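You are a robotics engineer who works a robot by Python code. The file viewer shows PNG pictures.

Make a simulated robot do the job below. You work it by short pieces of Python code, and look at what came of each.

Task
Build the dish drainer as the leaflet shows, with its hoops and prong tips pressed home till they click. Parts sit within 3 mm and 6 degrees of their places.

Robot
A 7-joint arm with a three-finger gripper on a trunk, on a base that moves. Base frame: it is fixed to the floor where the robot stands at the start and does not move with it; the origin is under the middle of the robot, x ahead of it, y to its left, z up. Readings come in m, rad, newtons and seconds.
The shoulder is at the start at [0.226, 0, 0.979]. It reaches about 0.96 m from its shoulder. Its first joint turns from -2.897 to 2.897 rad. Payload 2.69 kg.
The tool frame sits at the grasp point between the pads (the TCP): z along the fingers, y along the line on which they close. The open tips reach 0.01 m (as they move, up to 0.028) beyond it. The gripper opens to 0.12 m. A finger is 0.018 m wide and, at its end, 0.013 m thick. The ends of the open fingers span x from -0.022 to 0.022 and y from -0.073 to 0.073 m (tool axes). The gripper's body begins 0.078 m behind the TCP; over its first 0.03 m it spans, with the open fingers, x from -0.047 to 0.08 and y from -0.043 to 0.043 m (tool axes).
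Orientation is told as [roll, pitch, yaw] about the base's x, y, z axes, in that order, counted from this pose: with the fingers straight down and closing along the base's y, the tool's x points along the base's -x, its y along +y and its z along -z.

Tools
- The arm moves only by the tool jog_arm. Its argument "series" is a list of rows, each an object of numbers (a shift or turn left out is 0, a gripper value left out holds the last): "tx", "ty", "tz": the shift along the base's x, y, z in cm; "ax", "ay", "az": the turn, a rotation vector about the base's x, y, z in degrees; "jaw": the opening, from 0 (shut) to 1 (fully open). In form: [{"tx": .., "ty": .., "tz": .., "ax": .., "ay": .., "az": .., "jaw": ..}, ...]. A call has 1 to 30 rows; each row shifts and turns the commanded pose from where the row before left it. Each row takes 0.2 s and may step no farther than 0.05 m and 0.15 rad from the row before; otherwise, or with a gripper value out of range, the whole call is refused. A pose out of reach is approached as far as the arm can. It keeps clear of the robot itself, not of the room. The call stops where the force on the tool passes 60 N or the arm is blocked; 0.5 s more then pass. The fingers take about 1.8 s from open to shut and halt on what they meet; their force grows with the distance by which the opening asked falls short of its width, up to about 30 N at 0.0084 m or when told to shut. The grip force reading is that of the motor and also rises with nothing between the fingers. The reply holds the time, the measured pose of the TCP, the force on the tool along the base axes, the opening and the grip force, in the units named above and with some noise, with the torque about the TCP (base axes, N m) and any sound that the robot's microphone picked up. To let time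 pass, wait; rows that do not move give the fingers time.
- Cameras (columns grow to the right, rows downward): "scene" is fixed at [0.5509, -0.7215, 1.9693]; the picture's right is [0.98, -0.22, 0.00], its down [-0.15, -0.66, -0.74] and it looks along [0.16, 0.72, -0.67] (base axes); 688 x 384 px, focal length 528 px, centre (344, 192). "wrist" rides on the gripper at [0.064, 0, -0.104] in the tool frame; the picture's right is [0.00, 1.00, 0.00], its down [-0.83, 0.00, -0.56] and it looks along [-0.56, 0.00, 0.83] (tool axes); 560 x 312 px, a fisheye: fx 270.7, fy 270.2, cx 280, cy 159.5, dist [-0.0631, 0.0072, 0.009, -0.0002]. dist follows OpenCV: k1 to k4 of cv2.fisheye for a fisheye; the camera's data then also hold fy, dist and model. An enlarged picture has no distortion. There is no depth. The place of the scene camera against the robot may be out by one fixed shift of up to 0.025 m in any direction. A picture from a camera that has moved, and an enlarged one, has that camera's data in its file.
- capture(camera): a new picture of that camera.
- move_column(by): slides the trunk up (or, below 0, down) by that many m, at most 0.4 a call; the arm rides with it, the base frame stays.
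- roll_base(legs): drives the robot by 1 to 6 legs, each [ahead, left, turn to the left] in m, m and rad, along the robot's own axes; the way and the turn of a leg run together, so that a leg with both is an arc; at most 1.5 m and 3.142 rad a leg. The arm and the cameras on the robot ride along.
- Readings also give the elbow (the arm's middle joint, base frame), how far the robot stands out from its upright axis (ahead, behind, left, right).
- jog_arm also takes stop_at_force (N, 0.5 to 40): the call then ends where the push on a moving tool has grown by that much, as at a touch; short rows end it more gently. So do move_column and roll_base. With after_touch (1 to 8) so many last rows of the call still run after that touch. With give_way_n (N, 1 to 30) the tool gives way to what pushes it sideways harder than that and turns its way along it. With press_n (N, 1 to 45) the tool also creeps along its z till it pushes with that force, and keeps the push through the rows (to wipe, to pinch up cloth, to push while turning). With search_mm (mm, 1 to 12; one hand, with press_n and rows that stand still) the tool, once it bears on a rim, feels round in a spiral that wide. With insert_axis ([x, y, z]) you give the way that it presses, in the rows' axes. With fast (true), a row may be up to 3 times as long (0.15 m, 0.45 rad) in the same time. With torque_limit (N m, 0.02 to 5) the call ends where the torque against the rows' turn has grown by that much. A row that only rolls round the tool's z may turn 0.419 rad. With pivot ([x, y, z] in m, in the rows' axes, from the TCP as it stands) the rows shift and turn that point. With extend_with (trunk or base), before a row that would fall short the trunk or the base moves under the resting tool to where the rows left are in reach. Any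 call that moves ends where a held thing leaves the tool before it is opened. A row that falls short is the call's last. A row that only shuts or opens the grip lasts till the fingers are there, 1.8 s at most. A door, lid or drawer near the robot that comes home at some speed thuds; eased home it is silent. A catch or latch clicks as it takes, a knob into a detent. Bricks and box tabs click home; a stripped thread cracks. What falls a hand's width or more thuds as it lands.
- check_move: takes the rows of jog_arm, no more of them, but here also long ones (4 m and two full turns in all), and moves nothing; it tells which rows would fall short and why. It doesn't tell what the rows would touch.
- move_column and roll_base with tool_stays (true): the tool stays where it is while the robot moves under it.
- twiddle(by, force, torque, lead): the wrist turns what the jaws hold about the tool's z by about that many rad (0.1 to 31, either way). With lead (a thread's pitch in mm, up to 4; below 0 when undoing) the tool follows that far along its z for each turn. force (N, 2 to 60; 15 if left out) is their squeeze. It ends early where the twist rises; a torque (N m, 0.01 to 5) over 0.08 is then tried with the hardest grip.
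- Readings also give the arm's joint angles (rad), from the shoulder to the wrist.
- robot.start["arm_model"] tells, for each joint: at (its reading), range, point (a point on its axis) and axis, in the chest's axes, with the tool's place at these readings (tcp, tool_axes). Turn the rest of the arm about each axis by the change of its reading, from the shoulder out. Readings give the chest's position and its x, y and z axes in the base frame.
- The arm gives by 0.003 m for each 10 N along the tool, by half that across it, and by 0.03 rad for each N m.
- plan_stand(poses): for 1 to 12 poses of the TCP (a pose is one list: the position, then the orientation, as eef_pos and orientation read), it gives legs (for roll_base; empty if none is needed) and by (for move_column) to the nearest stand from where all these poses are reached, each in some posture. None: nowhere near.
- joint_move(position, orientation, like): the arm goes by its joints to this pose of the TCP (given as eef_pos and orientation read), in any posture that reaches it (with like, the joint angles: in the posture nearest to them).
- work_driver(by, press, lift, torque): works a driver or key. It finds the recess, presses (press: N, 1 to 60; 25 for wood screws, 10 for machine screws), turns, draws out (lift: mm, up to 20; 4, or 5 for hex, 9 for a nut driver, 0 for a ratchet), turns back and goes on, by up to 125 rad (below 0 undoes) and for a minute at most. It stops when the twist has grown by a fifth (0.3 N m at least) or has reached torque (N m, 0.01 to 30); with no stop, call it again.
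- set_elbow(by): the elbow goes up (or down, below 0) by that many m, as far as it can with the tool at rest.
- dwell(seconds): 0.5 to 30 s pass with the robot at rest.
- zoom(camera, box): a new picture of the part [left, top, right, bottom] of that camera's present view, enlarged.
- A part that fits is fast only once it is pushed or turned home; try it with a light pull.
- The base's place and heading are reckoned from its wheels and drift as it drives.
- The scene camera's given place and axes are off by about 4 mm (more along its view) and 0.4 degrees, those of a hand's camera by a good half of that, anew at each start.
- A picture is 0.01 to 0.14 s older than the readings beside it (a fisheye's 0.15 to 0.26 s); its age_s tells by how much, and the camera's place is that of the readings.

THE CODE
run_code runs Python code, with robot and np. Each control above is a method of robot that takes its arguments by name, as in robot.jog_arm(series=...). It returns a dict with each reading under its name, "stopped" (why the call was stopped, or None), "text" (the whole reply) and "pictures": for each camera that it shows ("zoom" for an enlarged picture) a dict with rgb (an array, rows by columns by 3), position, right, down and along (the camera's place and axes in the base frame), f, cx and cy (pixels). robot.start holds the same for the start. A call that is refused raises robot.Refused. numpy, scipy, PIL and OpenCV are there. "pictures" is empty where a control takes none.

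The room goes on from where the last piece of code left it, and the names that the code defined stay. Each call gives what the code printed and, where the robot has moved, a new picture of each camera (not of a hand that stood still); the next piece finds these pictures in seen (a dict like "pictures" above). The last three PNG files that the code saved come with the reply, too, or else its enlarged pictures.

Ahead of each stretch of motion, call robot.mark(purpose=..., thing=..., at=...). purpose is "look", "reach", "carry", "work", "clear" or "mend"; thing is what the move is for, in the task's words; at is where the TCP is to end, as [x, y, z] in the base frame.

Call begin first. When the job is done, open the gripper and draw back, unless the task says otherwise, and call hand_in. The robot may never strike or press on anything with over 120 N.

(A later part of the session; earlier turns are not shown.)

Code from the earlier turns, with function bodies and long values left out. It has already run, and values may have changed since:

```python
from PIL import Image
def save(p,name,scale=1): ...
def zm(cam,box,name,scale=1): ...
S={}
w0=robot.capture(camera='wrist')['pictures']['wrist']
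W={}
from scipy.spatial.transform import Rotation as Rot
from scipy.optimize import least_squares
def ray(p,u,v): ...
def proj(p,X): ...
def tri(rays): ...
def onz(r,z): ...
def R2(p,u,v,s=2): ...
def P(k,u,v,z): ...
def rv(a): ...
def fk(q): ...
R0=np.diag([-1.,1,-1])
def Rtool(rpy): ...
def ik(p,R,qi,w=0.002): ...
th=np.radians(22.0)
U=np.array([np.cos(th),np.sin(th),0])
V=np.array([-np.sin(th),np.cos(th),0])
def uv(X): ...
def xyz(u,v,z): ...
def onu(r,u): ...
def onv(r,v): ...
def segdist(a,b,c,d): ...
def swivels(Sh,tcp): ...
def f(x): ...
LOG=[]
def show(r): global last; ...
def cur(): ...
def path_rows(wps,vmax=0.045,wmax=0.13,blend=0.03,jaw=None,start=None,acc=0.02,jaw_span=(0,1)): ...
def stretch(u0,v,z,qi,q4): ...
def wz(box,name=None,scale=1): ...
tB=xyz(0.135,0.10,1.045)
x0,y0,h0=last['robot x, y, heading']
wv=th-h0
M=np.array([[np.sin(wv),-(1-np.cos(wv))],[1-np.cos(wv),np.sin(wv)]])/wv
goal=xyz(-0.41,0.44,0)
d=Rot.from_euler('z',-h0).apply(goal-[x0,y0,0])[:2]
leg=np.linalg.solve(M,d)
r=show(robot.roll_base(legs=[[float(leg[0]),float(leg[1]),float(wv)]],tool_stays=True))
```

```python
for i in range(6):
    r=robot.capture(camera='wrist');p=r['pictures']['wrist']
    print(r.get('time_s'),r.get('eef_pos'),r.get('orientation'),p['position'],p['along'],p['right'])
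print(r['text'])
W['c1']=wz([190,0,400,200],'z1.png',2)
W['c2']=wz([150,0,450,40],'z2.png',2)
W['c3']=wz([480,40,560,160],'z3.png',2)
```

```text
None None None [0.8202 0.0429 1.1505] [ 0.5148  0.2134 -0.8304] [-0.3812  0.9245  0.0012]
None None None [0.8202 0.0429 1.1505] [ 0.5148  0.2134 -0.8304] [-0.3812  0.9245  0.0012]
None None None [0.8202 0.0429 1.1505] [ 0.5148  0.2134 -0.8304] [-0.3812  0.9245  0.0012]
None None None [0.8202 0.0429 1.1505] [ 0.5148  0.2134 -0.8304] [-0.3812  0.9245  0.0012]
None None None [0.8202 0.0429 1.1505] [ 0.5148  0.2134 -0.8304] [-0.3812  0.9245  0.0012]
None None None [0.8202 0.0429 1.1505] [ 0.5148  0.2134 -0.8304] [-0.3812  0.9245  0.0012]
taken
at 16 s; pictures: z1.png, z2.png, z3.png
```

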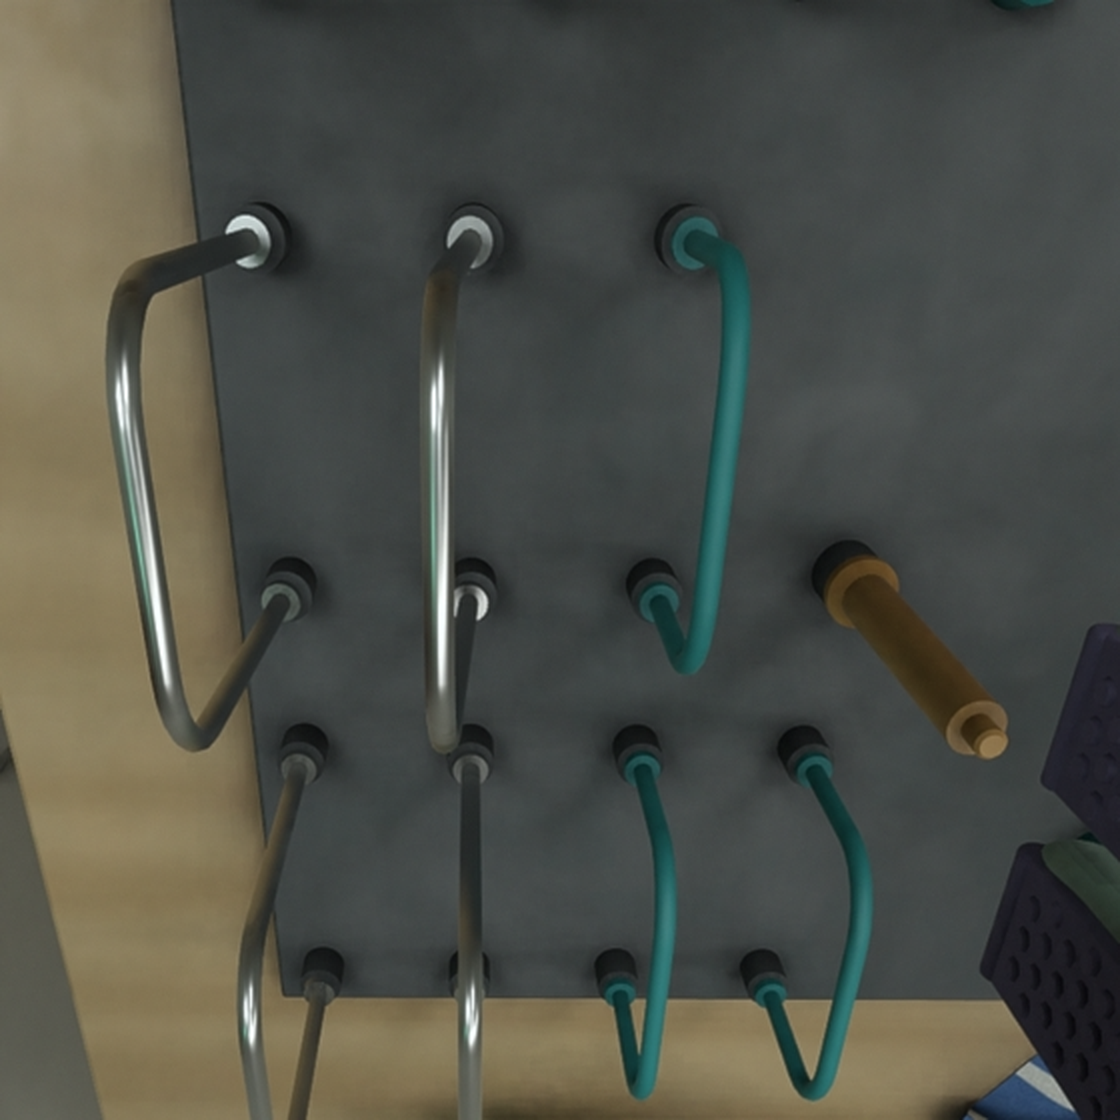

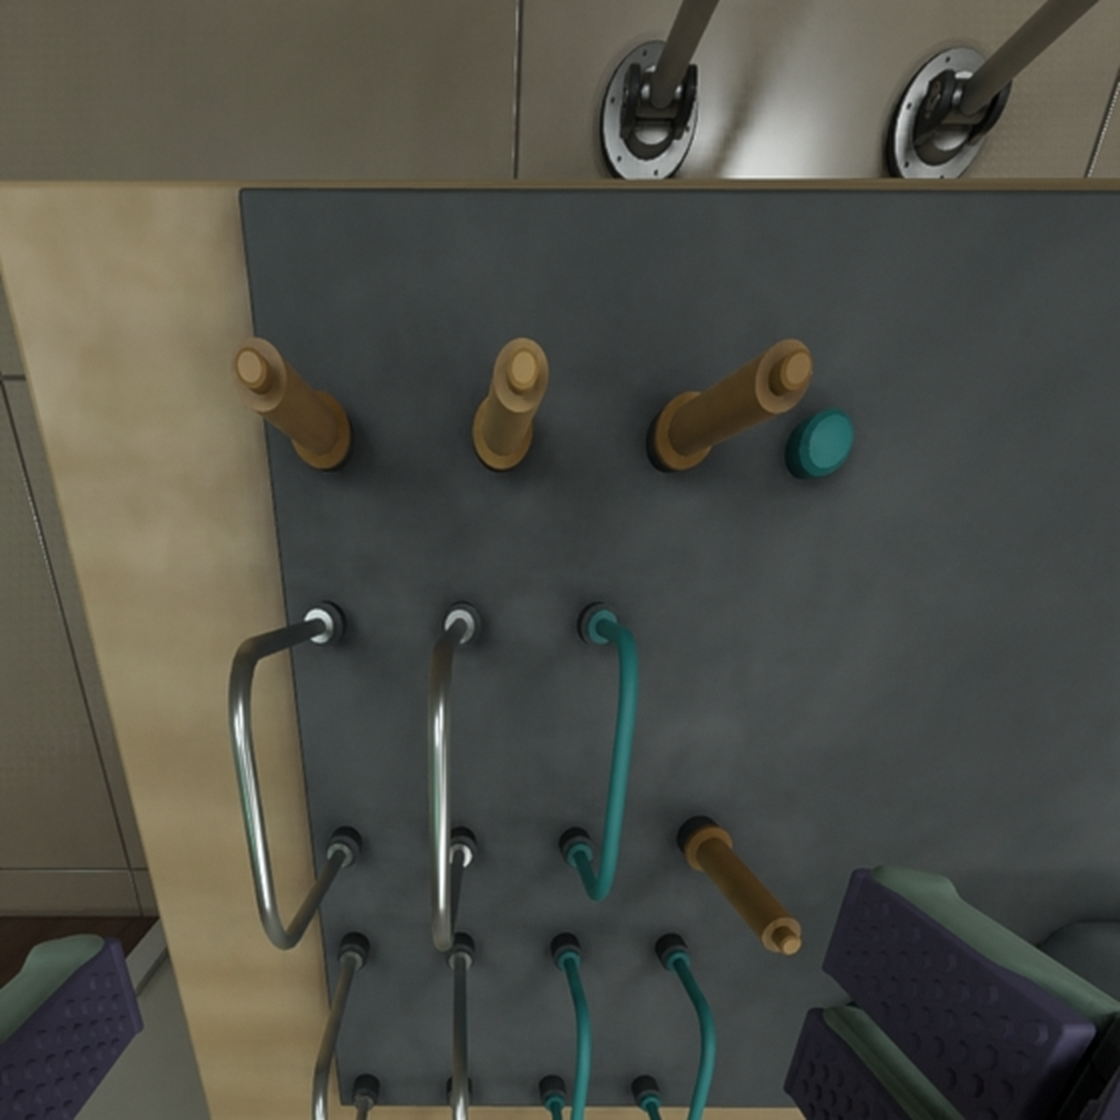

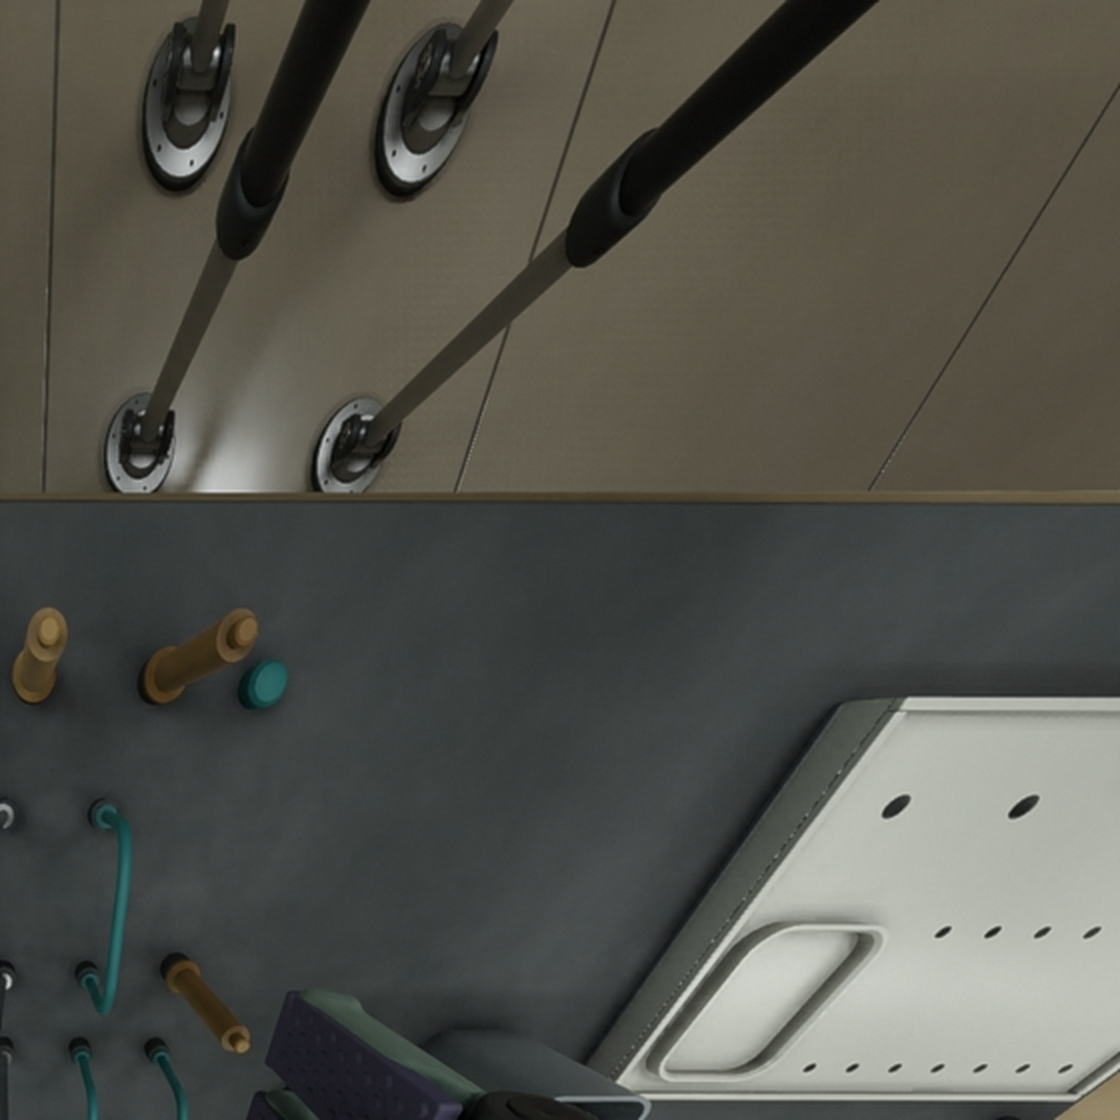

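```python
def camR(p):
    M=np.array([p['right'],p['down'],p['along']],float).T
    u_,_,vt=np.linalg.svd(M);return u_@vt
Rc_nom=np.array([[0,1,0],[-0.83,0,-0.56],[-0.56,0,0.83]],float).T;Rc_nom/=np.linalg.norm(Rc_nom,axis=0)
def cam_in_tool(p,r):
    R=Rtool(r['orientation']);return R.T@(np.array(p['position'])-r['eef_pos']),R.T@camR(p)
for p,r in [(w0,robot.start),(W['s2'],LOG[0]),(W['a1'],LOG[1]),(W['b1'],LOG[2]),(W['c1'],LOG[3])]:
    t,R=cam_in_tool(p,r);print(t,Rot.from_matrix(R@Rc_nom.T).as_rotvec())
print(LOG[3].keys(), list(LOG[3]['pictures'].keys()))
```

```text
[ 0.063  -0.0009 -0.1046] [-0.0009  0.0048 -0.0007]
[ 0.0643 -0.0018 -0.1025] [ 0.0004  0.0044 -0.0035]
[ 0.0648 -0.0034 -0.1027] [ 0.0006  0.0046 -0.0083]
[ 0.0647 -0.001  -0.1038] [ 0.0016  0.0057 -0.0031]
[ 0.0636 -0.0027 -0.1044] [ 0.0008  0.0055 -0.0051]
dict_keys(['stopped', 'text', 'time_s', 'eef_pos', 'orientation', 'wrist_force', 'torque', 'opening', 'grasp_force', 'joint angles', 'elbow', 'trunk travel left (down, up)', 'robot x, y, heading', 'stands out', 'chest position', 'chest axes', 'pictures']) []
at 16 s; pictures: none, as the robot has not moved
```

```python
for i in range(5):
    r=robot.dwell(seconds=0.5);p=robot.capture(camera='wrist')['pictures']['wrist']
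    t,R=cam_in_tool(p,r)
    print(r['eef_pos'],r['orientation'],r['joint angles'],r['chest position'],p['position'],p['along'],p['right'],t,Rot.from_matrix(R@Rc_nom.T).as_rotvec())
last=r
```

```text
[0.8784, 0.0699, 1.0462] [0.002, -0.001, 0.386] [-0.162, 2.012, 1.265, 1.707, -2.061, -1.784, -1.676] [0.3663, 0.2225, 1.0265] [0.8204 0.0432 1.1505] [ 0.5142  0.2132 -0.8308] [-0.3814  0.9244  0.001 ] [ 0.0637 -0.0027 -0.1044] [ 0.0009  0.0042 -0.0053]
[0.8784, 0.0699, 1.0462] [0.002, -0.001, 0.386] [-0.162, 2.012, 1.265, 1.707, -2.061, -1.784, -1.676] [0.3663, 0.2225, 1.0265] [0.8205 0.0432 1.1505] [ 0.5142  0.2133 -0.8307] [-0.3814  0.9244  0.0011] [ 0.0636 -0.0027 -0.1044] [ 0.0009  0.0041 -0.0054]
[0.8784, 0.07, 1.0462] [0.002, -0.001, 0.386] [-0.162, 2.012, 1.265, 1.707, -2.061, -1.784, -1.676] [0.3663, 0.2225, 1.0265] [0.8205 0.0432 1.1505] [ 0.5143  0.2133 -0.8307] [-0.3814  0.9244  0.0011] [ 0.0636 -0.0028 -0.1044] [ 0.0008  0.004  -0.0053]
[0.8784, 0.07, 1.0462] [0.002, -0.001, 0.386] [-0.162, 2.012, 1.265, 1.707, -2.061, -1.784, -1.676] [0.3663, 0.2225, 1.0265] [0.8205 0.0432 1.1505] [ 0.5143  0.2133 -0.8307] [-0.3814  0.9244  0.0011] [ 0.0636 -0.0028 -0.1044] [ 0.0008  0.004  -0.0053]
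[0.8784, 0.07, 1.0462] [0.002, -0.001, 0.386] [-0.162, 2.012, 1.265, 1.707, -2.061, -1.784, -1.676] [0.3663, 0.2225, 1.0265] [0.8205 0.0432 1.1505] [ 0.5142  0.2133 -0.8307] [-0.3814  0.9244  0.0011] [ 0.0636 -0.0028 -0.1044] [ 0.0008  0.0041 -0.0053]
at 19 s; pictures: scene, wrist
```

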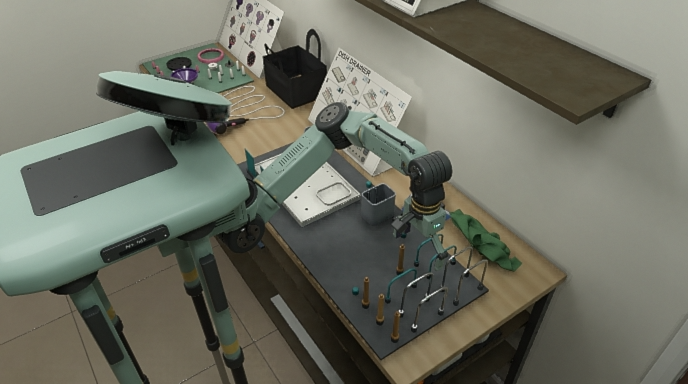

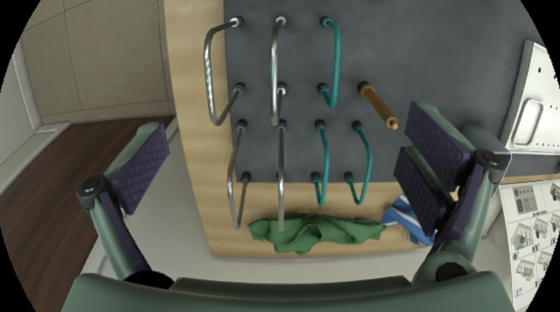

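```python
from scipy.ndimage import map_coordinates,gaussian_filter
from PIL import ImageDraw
W['c1']=wz([190,0,400,200]);W['c2']=wz([150,0,450,40]);W['c3']=wz([480,40,560,160])
Z=np.array([0,0,1.])
def unit(a): return a/np.linalg.norm(a,axis=-1,keepdims=True)
def tube(C,r,cam):
    """silhouette points (N,3) and outward normals of a tube along polyline C"""
    T=np.gradient(C,axis=0);n=unit(np.cross(T,C-cam));r=np.reshape(r,(-1,1))
    return np.r_[C+n*r,C-n*r],np.r_[T,T]
def circ(c,r,a0=0,a1=360,n=36,A=U,B=V):
    t=np.radians(np.linspace(a0,a1,n,endpoint=(a1-a0)<360))[:,None]
    return c+r*(np.cos(t)*A+np.sin(t)*B),-np.sin(t)*A+np.cos(t)*B
def seg(a,b,n=20):
    t=np.linspace(0,1,n)[:,None];return a+(b-a)*t,np.tile(b-a,(n,1))
def cat(*L): return np.concatenate([l[0] for l in L]),np.concatenate([l[1] for l in L])
def p2(p,X,T):
    a=proj(p,X);b=proj(p,X+unit(T)*1e-4);t=unit(b-a);return a,np.c_[-t[:,1],t[:,0]]
PIXOFF=0.5
def edges(p,a,n,k):
    if 'sm' not in p: p['sm']=[gaussian_filter(np.sqrt(p['rgb'][...,c].astype(float)+10),0.7) for c in range(3)]
    s=np.arange(-k-1,k+1.01,0.25);t=np.c_[n[:,1],-n[:,0]]
    G=0
    for c in range(3):
        pr=0
        for o in (-1.5,0,1.5):
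            Q=a[:,None]+n[:,None]*s[None,:,None]+t[:,None]*o-PIXOFF
            pr=pr+map_coordinates(p['sm'][c],[Q[...,1],Q[...,0]],order=1,mode='nearest')/3
        G=G+(pr[:,4:]-pr[:,:-4])**2
    G=np.sqrt(G);s=s[2:-2];Gw=G*np.exp(-0.5*(s/(k*0.9))**2)
    i=np.clip(Gw.argmax(1),2,len(s)-3);ii=np.arange(len(i))
    y0,y1,y2=G[ii,i-2],G[ii,i],G[ii,i+2];den=y0-2*y1+y2
    off=s[i]+np.where(den<-1e-6,np.clip(0.5*(y0-y2)/np.minimum(den,-1e-6),-1,1),0)*0.5
    H,Wd=p['rgb'].shape[:2];ok=(a[:,0]>3)&(a[:,0]<Wd-3)&(a[:,1]>3)&(a[:,1]<H-3)
    return off,y1*ok
def fit(model,x0,pics,ks=(8,4,2.5,2),prior=None,camf=None,thr=0.25):
    """model(x,p)->(X,T); camf(x,p)->camera"""
    x=np.array(x0,float);cf=camf or (lambda x,p:p)
    for k in ks:
        obs=[]
        for p in pics:
            q=cf(x,p);a,n=p2(q,*model(x,q));off,g=edges(p,a,n,k)
            obs.append((a+n*off[:,None],n,np.clip(g/thr-0.3,0,1)))
        def f(y):
            r=[]
            for p,(e,n,wt) in zip(pics,obs):
                q=cf(y,p);r.append(((proj(q,model(y,q)[0])-e)*n).sum(1)*wt)
            r=np.concatenate(r);sc_=max(k/5,0.4);r=np.sign(r)*sc_*np.sqrt(np.log1p((r/sc_)**2))
            return np.r_[r,(y-x0)/prior] if prior is not None else r
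        s=least_squares(f,x,x_scale=1e-3,max_nfev=40);x=s.x
    rr=[]
    for p,(e,n,wt) in zip(pics,obs):
        q=cf(x,p);d=((proj(q,model(x,q)[0])-e)*n).sum(1)[wt>0.5];rr.append((len(d),round(float(np.median(np.abs(d))),2) if len(d) else None))
    return x,rr
def overlay(p,pts,name,scale=2,crop=None,col=(255,0,0),q=None):
    im=Image.fromarray(np.asarray(p['rgb']).astype(np.uint8));ox=oy=0
    if crop is not None: im=im.crop(tuple(int(c) for c in crop));ox,oy=int(crop[0]),int(crop[1])
    im=im.resize((int(im.width*scale),int(im.height*scale)),Image.BICUBIC);d=ImageDraw.Draw(im)
    if pts is not None:
        for u_,v_ in (proj(q or p,pts)-[ox,oy])*scale: d.rectangle([u_-1,v_-1,u_,v_],fill=col)
    if name: im.save(name)
    return im
def hoop_local(w,h,rc,z0=0.004,n=14):
    a=np.linspace(0,np.pi/2,10)[1:-1]
    L=[(-w/2,z) for z in np.linspace(z0,h-rc,n)]+[(-w/2+rc-rc*np.cos(t),h-rc+rc*np.sin(t)) for t in a]+[(x,h) for x in np.linspace(-w/2+rc,w/2-rc,12)]
    L+= [(w/2-rc+rc*np.sin(t),h-rc+rc*np.cos(t)) for t in a]+[(w/2,z) for z in np.linspace(h-rc,z0,n)]
    L=np.array(L);return np.c_[L[:,0],np.zeros(len(L)),L[:,1]]
BUV=np.array([U,V,Z]).T
def hoop_pts(c,R,w,h,rc,rw,rcol,cam):
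    C=c+hoop_local(w,h,rc)@R.T
    return cat(tube(C,rw,cam),*[circ(c+R@np.array([s*w/2,0,0]),rcol,n=20,A=R[:,0],B=R[:,1]) for s in (-1,1)])
def m1(x,p): return hoop_pts(xyz(*x[:3]),BUV@rv([x[3],0,x[4]]),*x[5:10],np.array(p['position']))
x,rr=fit(m1,[0.1415,0.155,0.82,0,0,0.093,0.062,0.022,0.003,0.0055],[W['a1'],W['b1']],ks=(12,8,4,2.5,2));print(x,rr);xt=x
x,rr=fit(m1,[0.1415,0.043,0.82,0.0,0,0.093,0.108,0.022,0.003,0.0055],[W['a1'],W['b1']],ks=(12,8,4,2.5,2));print(x,rr);xs=x
overlay(W['a1'],np.r_[m1(xt,W['a1'])[0],m1(xs,W['a1'])[0]],'z1.png',3,(50,170,350,440))
overlay(W['b1'],np.r_[m1(xt,W['b1'])[0],m1(xs,W['b1'])[0]],'z2.png',3,(30,90,400,400))
```

```text
[ 0.1415  0.1547  0.8181 -0.0023 -0.0001  0.0925  0.0666  0.0232  0.0029  0.0044] [(148, 0.24), (146, 0.19)]
[ 0.1413  0.0431  0.8212  0.0472 -0.0004  0.0926  0.1094  0.0254  0.0016  0.0057] [(144, 0.59), (129, 0.29)]
at 19 s; pictures: z1.png, z2.png
```

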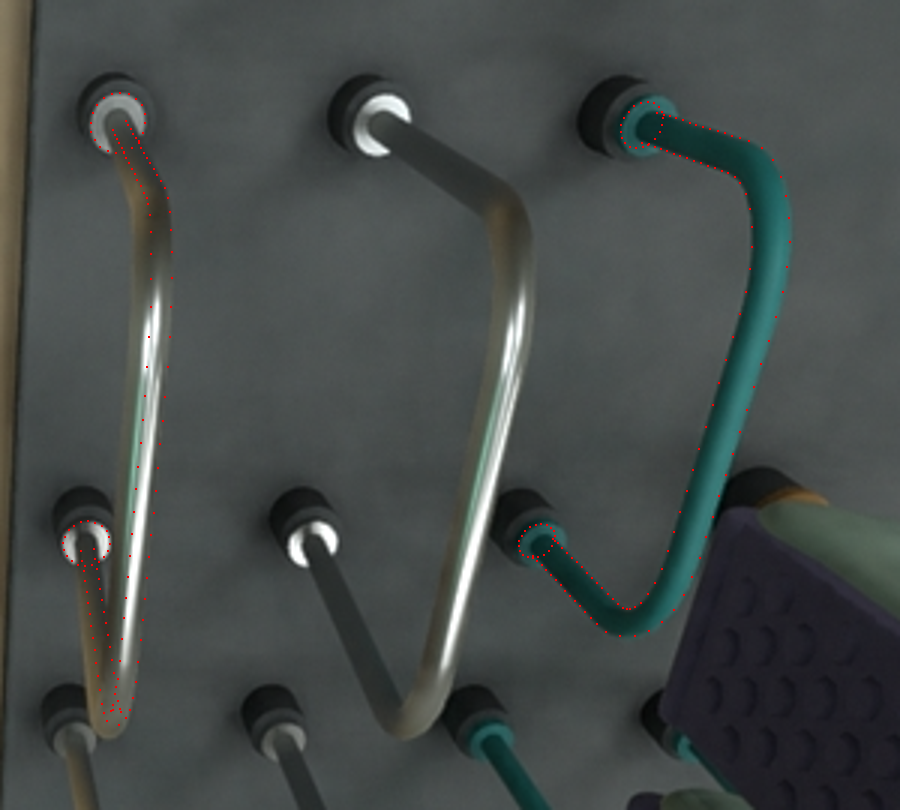

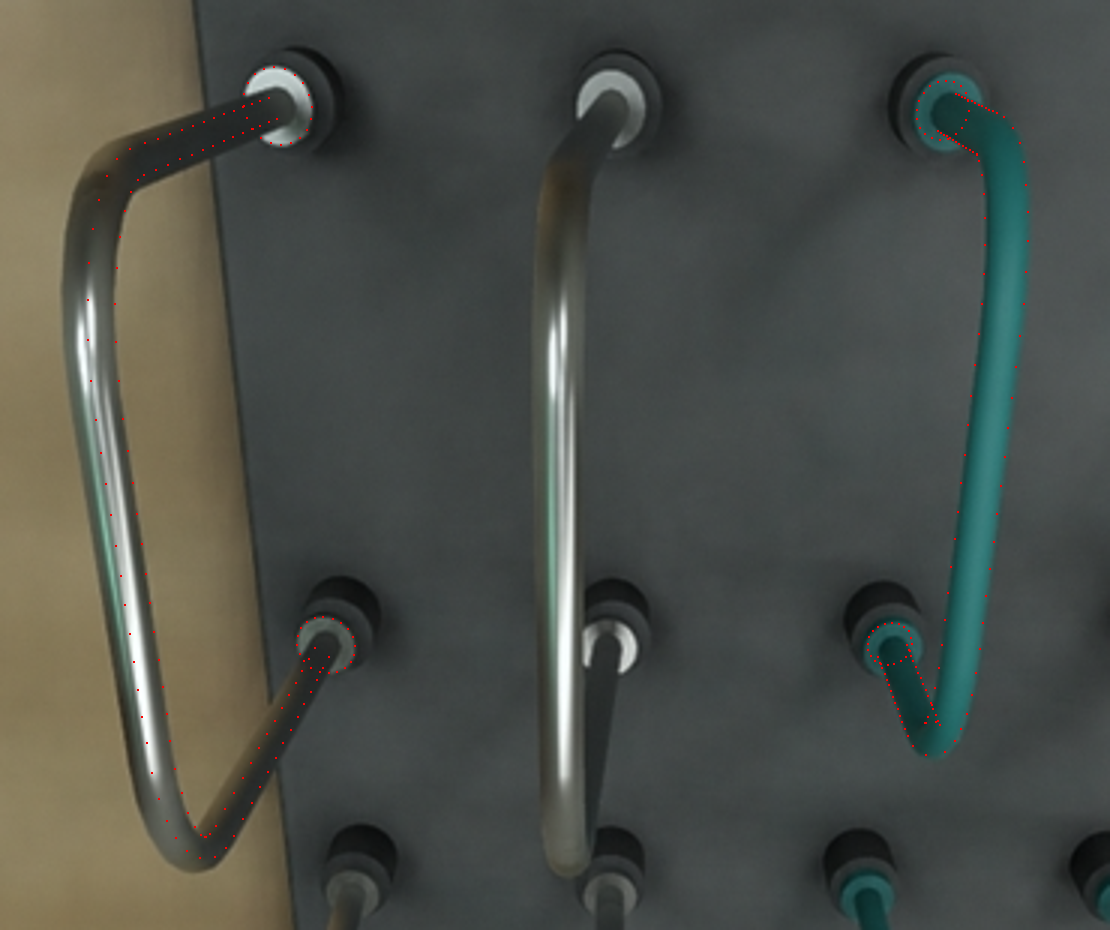

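```python
HW,RC,RW,RCOL=0.0925,0.023,0.003,0.0056
def mk(h,z=0.82):
    return lambda x,p: hoop_pts(xyz(x[0],x[1],z),BUV@rv([x[2],0,x[3]]),HW,h,RC,RW,RCOL,np.array(p['position']))
HP={}
for k,(u_,v_,h,roll) in dict(s1=(0.1415,0.043,0.108,0.04),s3=(0.1415,0.0985,0.108,0.04),t1=(0.1415,0.155,0.064,0),s2=(0.291,0.043,0.108,0.0),s4=(0.291,0.0985,0.108,0.0),t2=(0.291,0.155,0.064,0),t3=(0.291,0.211,0.064,0)).items():
    x,rr=fit(mk(h),[u_,v_,roll,0],[W['c1']],ks=(6,4,2.5,2));HP[k]=(x,h);print(k,x,rr)
overlay(W['c1'],np.concatenate([mk(h)(x,W['c1'])[0] for x,h in HP.values()]),'z1.png',2.4,(30,80,480,560))
```

```text
s1 [ 0.14    0.045   0.0639 -0.0058] [(109, 0.77)]
s3 [0.1461 0.1001 0.0567 0.003 ] [(147, 0.43)]
t1 [0.1459 0.1568 0.0012 0.003 ] [(147, 0.2)]
s2 [0.2953 0.0461 0.0073 0.0075] [(110, 0.2)]
s4 [0.2905 0.1015 0.0022 0.0017] [(115, 0.4)]
t2 [ 0.2908  0.1558 -0.0251  0.0116] [(150, 0.48)]
t3 [0.2952 0.2137 0.0024 0.002 ] [(150, 0.14)]
at 19 s; pictures: z1.png
```

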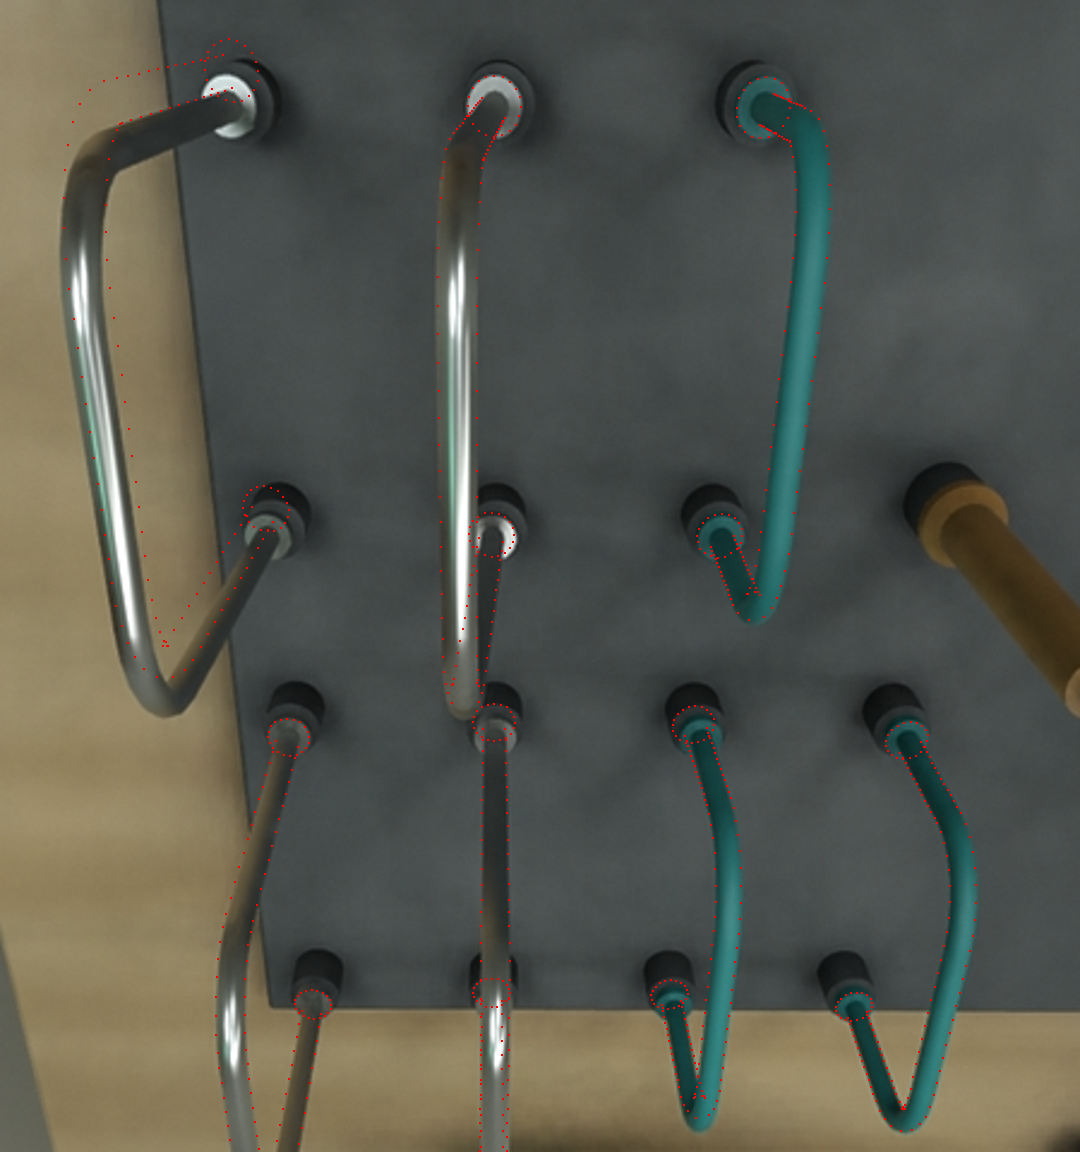

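```python
for k,(u_,v_,h,roll) in dict(s1=(0.146,0.045,0.108,0.055),s3=(0.146,0.1005,0.108,0.055),t1=(0.146,0.157,0.064,0),s2=(0.2953,0.046,0.108,0.0),s4=(0.2953,0.1018,0.108,0.0),t2=(0.2953,0.158,0.064,0),t3=(0.2953,0.2137,0.064,0)).items():
    x,rr=fit(mk(h),[u_,v_,roll,0.003],[W['c1']],ks=(3,2.5,2));HP[k]=(x,h);print(k,x,rr)
sa,ca=0.5555,0.8315
Rc_nom=np.array([[0,1,0],[-ca,0,-sa],[-sa,0,ca]],float).T;Rc_nom/=np.linalg.norm(Rc_nom,axis=0)
tc_nom=np.array([0.064,0,-0.104])
def tool_of(p):
    R=camR(p)@Rc_nom.T;return np.array(p['position'])-R@tc_nom,R
def cur():
    return tool_of(robot.capture(camera='wrist')['pictures']['wrist'])
def RT(yaw=0,roll=0,pitch=0):
    """tool rotation; angles in degrees about the mat's axes (u roll, v pitch, z yaw)"""
    return BUV@Rot.from_euler('xyz',np.radians([roll,pitch,yaw])).as_matrix()@R0
def ang(R): return np.degrees(Rot.from_matrix(BUV.T@R@R0).as_euler('xyz'))
def where():
    p,R=cur();print('TCP uvz',uv(p),'rpy',ang(R).round(2),'| eef',uv(last['eef_pos']),ang(Rtool(last['orientation'])).round(2),'q',last['joint angles'],'chest z',last['chest position'][2]);return p,R
def go(wps,still=2,kw={},check=True,**k):
    rows=path_rows(wps,**k)+[{'tx':0.0}]*still
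    if check:
        cm=robot.check_move(series=rows)['text']
        if 'every row is in reach' not in cm: print(cm);raise RuntimeError('reach')
    r=show(robot.jog_arm(series=rows,**kw));where();return r
where()
tg=xyz(0.146,0.1002,0.977)
robot.mark(purpose='reach',thing='first steel hoop',at=xyz(0.146,0.1002,0.947).tolist())
r=go([(tg,RT(0.17))],jaw=0.22,vmax=0.012,acc=0.006)
W['d1']=wz([200,0,360,200],'z1.png',2)
W['d2']=wz([150,0,450,40])
S['g1']=zm('scene',[372,215,486,279],'z2.png',2)
```

```text
s1 [0.1467 0.0444 0.0706 0.0065] [(147, 0.38)]
s3 [0.1465 0.1001 0.0581 0.0068] [(145, 0.44)]
t1 [0.146  0.1569 0.0023 0.0026] [(146, 0.21)]
s2 [0.2953 0.0461 0.0073 0.0075] [(110, 0.2)]
s4 [0.295  0.1015 0.0028 0.0009] [(113, 0.27)]
t2 [0.2952 0.1577 0.0038 0.004 ] [(149, 0.21)]
t3 [0.2952 0.2137 0.0024 0.002 ] [(150, 0.14)]
TCP uvz [0.1408 0.0986 1.0466] rpy [ 0.07 -0.09  0.42] | eef [0.1403 0.1012 1.0462] [ 0.11 -0.06  0.12] q [-0.162, 2.012, 1.265, 1.707, -2.061, -1.784, -1.676] chest z 1.0265
time_s:21.0 | eef_pos:[0.8833, 0.0718, 0.9744] | orientation:[0.004, -0.001, 0.386] | wrist_force:[-0.5, -0.7, -0.3] | torque:[-0.03, -0.01, -0.03] | opening:0.0265 | grasp_force:0.1 | stopped: None
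   > mean force: [0.19, 0.03, 0.19]
   > joints allow a turn about the tool's z of: [4.712, -1.396]
TCP uvz [0.1455 0.0999 0.9753] rpy [ 0.18 -0.05  0.28] | eef [0.1455 0.101  0.9744] [ 0.23 -0.06  0.12] q [-0.182, 1.925, 1.354, 1.815, -1.969, -1.686, -1.7] chest z 1.026
at 21 s; pictures: scene, wrist, z1.png, z2.png
```

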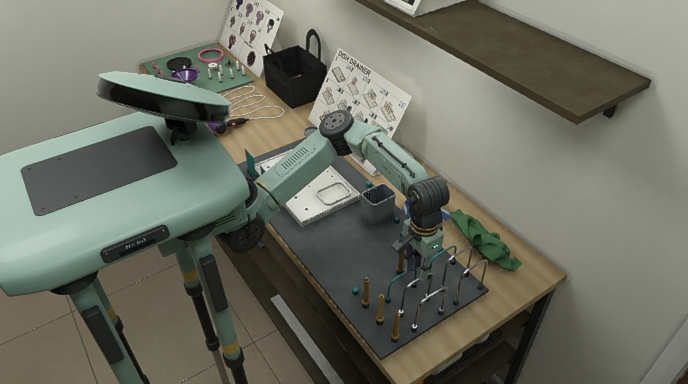

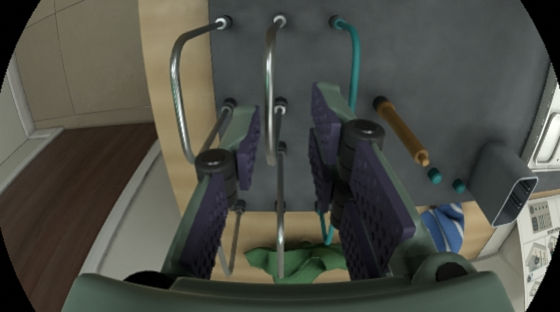

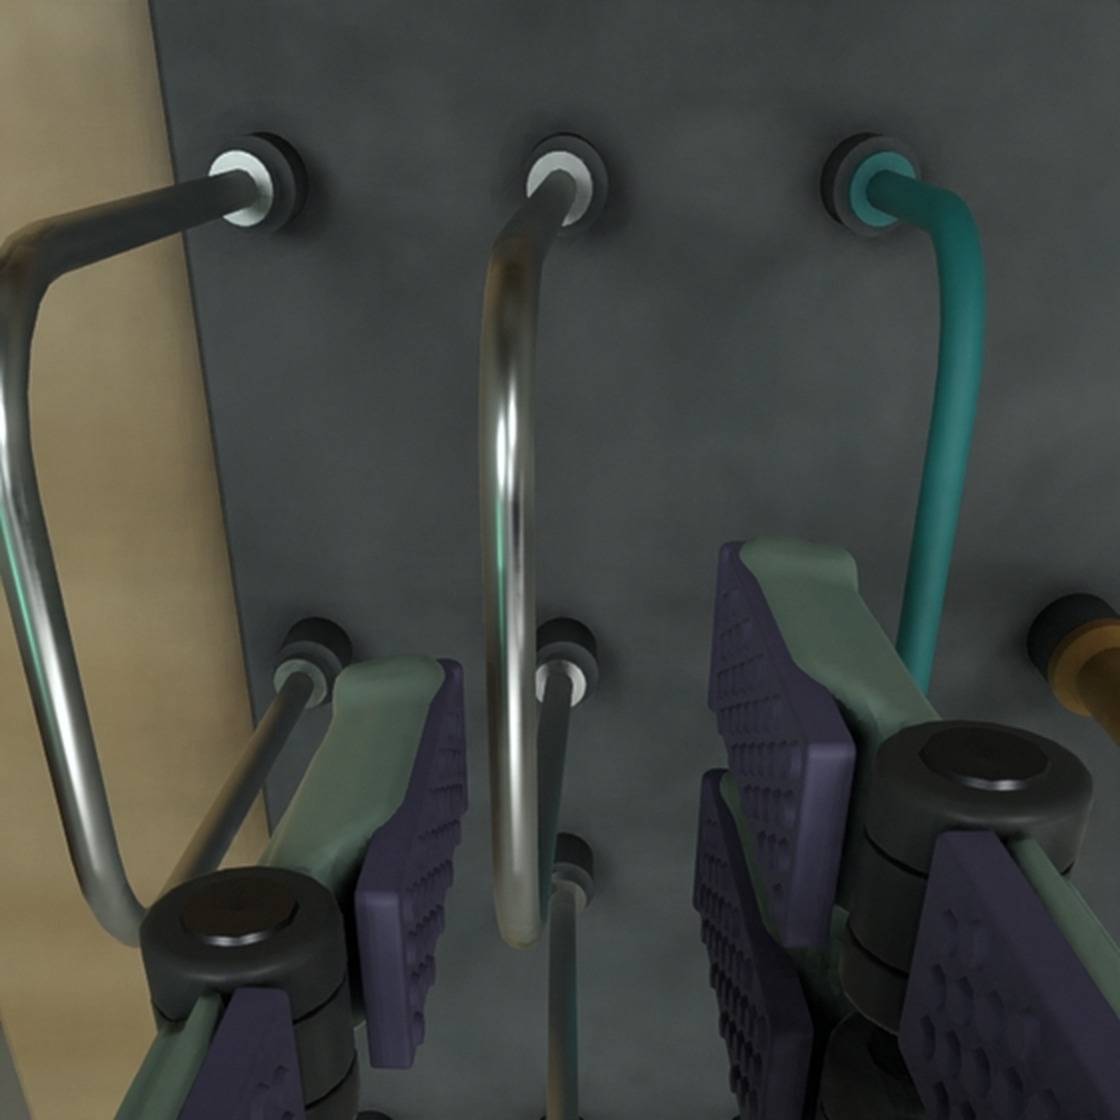

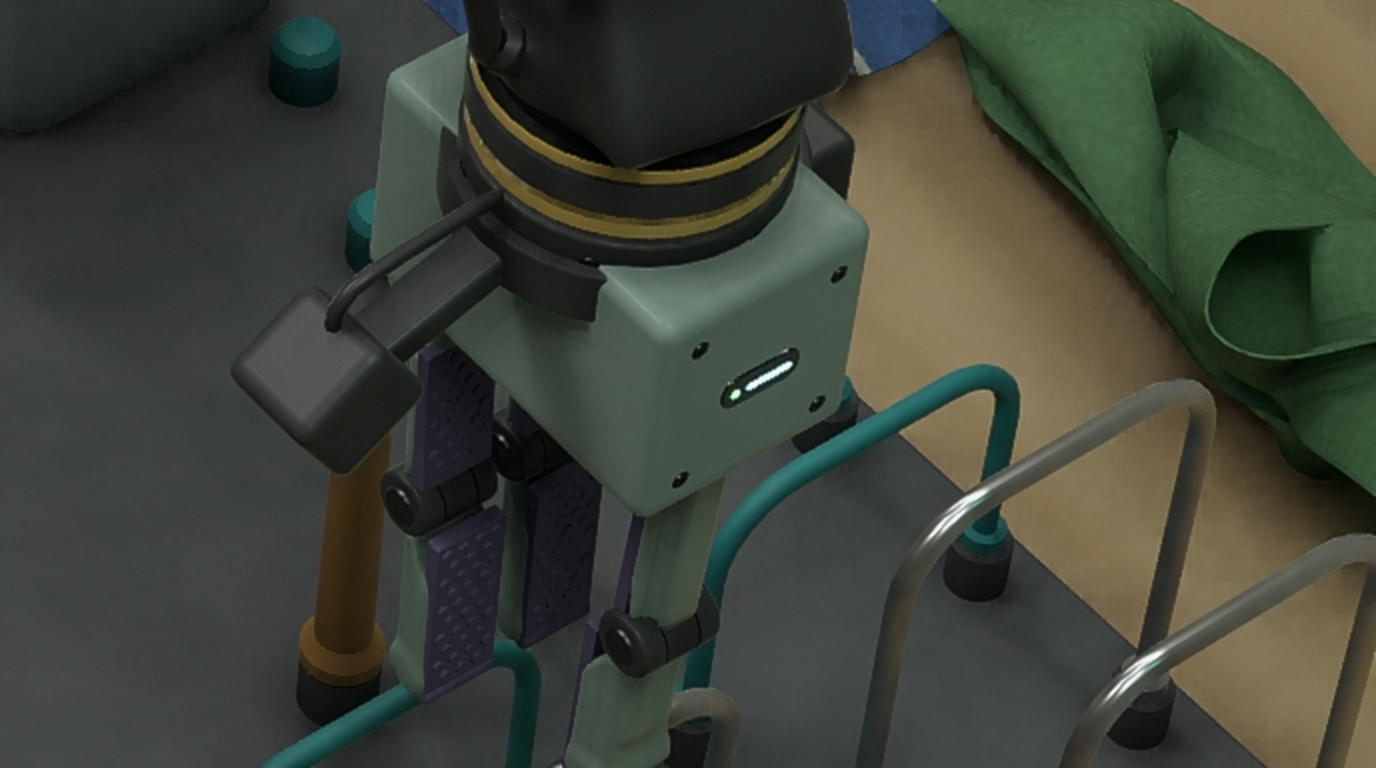

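```python
def intool(p,u,v,s=2):
    o,d=R2(p,u,v,s);t,R=tool_of(p);return R.T@(o-t),R.T@d
p=W['d1'];print(p['f'],p['cx'],p['cy'])
for nm,(a,b) in dict(L_near=(462,662),L_far=(467,808),R1_near=(720,545),R1_far=(709,706),R2_near=(703,774),R2_far=(694,900)).items():
    print(nm,onz(intool(p,a,b),0.028),onz(intool(p,a,b),0.026))
for k in ('s3','t1'):
    x,h=HP[k];x,rr=fit(mk(h),x,[W['d1']],ks=(5,3,2.5,2));print(k,x,rr)
def m2(x,p): return hoop_pts(xyz(*x[:3]),BUV@rv([x[3],0,x[4]]),x[5],x[6],RC,RW,RCOL,np.array(p['position']))
x,rr=fit(m2,[0.146,0.157,0.82,0,0.003,HW,0.064],[W['c1'],W['d1'],W['d2']],ks=(4,2.5,2));print(x,rr)
x,rr=fit(m2,[0.146,0.1001,0.82,0.057,0.003,HW,0.108],[W['c1'],W['d1'],W['d2']],ks=(4,2.5,2));print(x,rr)
overlay(W['d1'],m2(x,W['d1'])[0],'z1.png',2.5,(130,40,430,500))
```

```text
638.5 279.8 459.7
L_near [ 0.0097 -0.0107  0.028 ] [ 0.0106 -0.0105  0.026 ]
L_far [-0.0085 -0.0109  0.028 ] [-0.0074 -0.0107  0.026 ]
R1_near [0.0226 0.0167 0.028 ] [0.0232 0.0164 0.026 ]
R1_far [0.0045 0.0167 0.028 ] [0.0054 0.0165 0.026 ]
R2_near [-0.004   0.0166  0.028 ] [-0.003   0.0163  0.026 ]
R2_far [-0.0213  0.0165  0.028 ] [-0.02    0.0163  0.026 ]
s3 [0.146  0.1005 0.0602 0.0038] [(142, 0.42)]
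t1 [0.1458 0.1575 0.0005 0.0053] [(108, 0.18)]
[0.1447 0.1558 0.8277 0.0039 0.0038 0.0912 0.0624] [(146, 0.22), (107, 0.4), (115, 0.31)]
[0.1455 0.1002 0.8248 0.0568 0.0041 0.0919 0.1088] [(145, 0.33), (141, 0.26), (144, 0.3)]
at 21 s; pictures: z1.png
```

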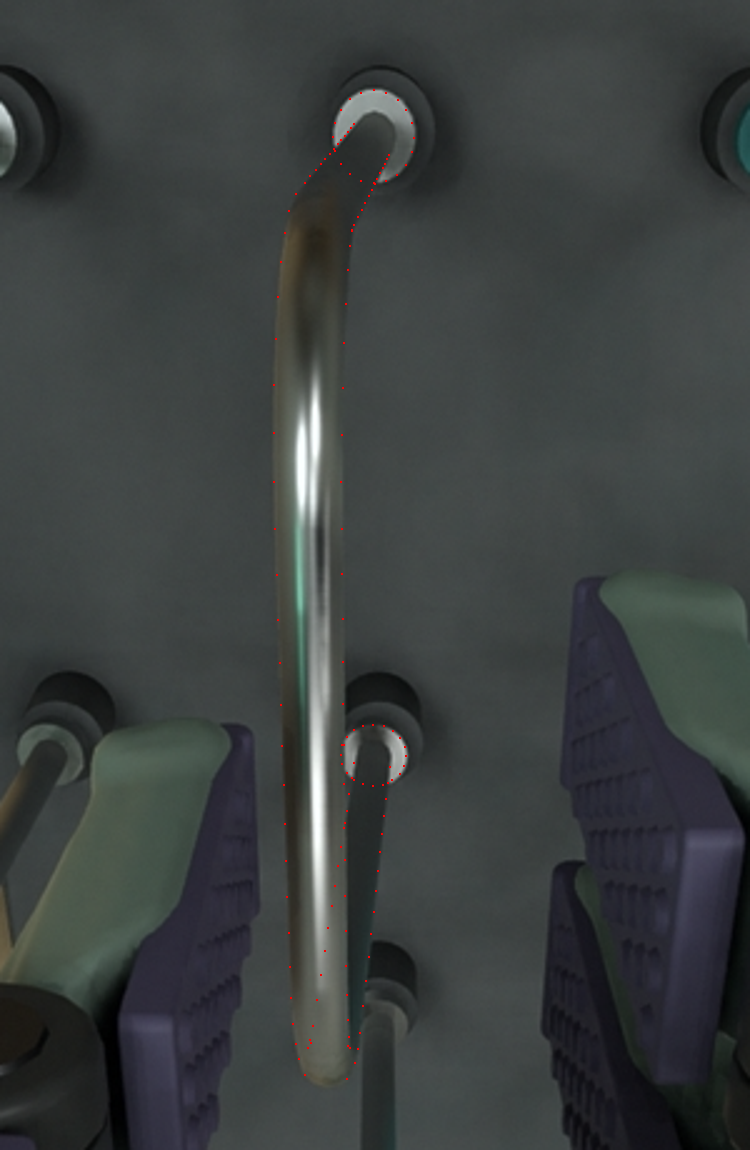

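```python
YP=0.0029
def shut(j=0.0):
    r=show(robot.jog_arm(series=[{'jaw':j},{'tx':0.0},{'tx':0.0}]));where();return r
r=go([(xyz(0.146,0.1005-YP,0.949),RT(0.25))],vmax=0.012,acc=0.008,still=1)
W['e0']=wz([200,0,360,200])
shut()
W['e1']=wz([200,0,360,200],'z1.png',2)
S['g2']=zm('scene',[372,250,486,314],'z2.png',2)
for k in ('s3','t1'):
    x,h=HP[k]
    if k=='s3': x=np.array([0.146,0.1005,0,0.004])
    x,rr=fit(mk(h),x,[W['e1']],ks=(5,3,2.5,2));print(k,x,rr)
```

```text
time_s:22.4 | eef_pos:[0.8836, 0.0709, 0.9492] | orientation:[-0.004, 0.006, 0.384] | wrist_force:[-0.4, 0.3, -0.3] | torque:[0.01, -0.01, 0.02] | opening:0.0265 | grasp_force:0.1 | stopped: None
   > joints allow a turn about the tool's z of: [4.712, -1.396]
TCP uvz [0.1462 0.0978 0.9497] rpy [-0.27  0.21  0.42] | eef [0.1455 0.1001 0.9492] [-0.23  0.34  0.  ] q [-0.183, 1.887, 1.386, 1.843, -1.929, -1.651, -1.71] chest z 1.0254
time_s:23.8 | eef_pos:[0.8836, 0.0708, 0.9491] | orientation:[-0.004, 0.006, 0.384] | wrist_force:[0.5, 0.2, -0.2] | torque:[-0.02, 0.02, 0.0] | opening:0.0056 | grasp_force:29.1 | stopped: None
   > mean force: [0.11, -0.14, -0.08]
   > joints allow a turn about the tool's z of: [4.712, -1.396]
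TCP uvz [0.1462 0.0978 0.9496] rpy [-0.27  0.22  0.43] | eef [0.1454 0.1    0.9491] [-0.23  0.34  0.  ] q [-0.183, 1.887, 1.386, 1.843, -1.929, -1.651, -1.71] chest z 1.0254
s3 [ 0.1458  0.1008  0.0063 -0.0045] [(141, 0.55)]
t1 [ 0.1457  0.1574 -0.0012  0.01  ] [(120, 0.3)]
at 24 s; pictures: scene, wrist, z1.png, z2.png
```

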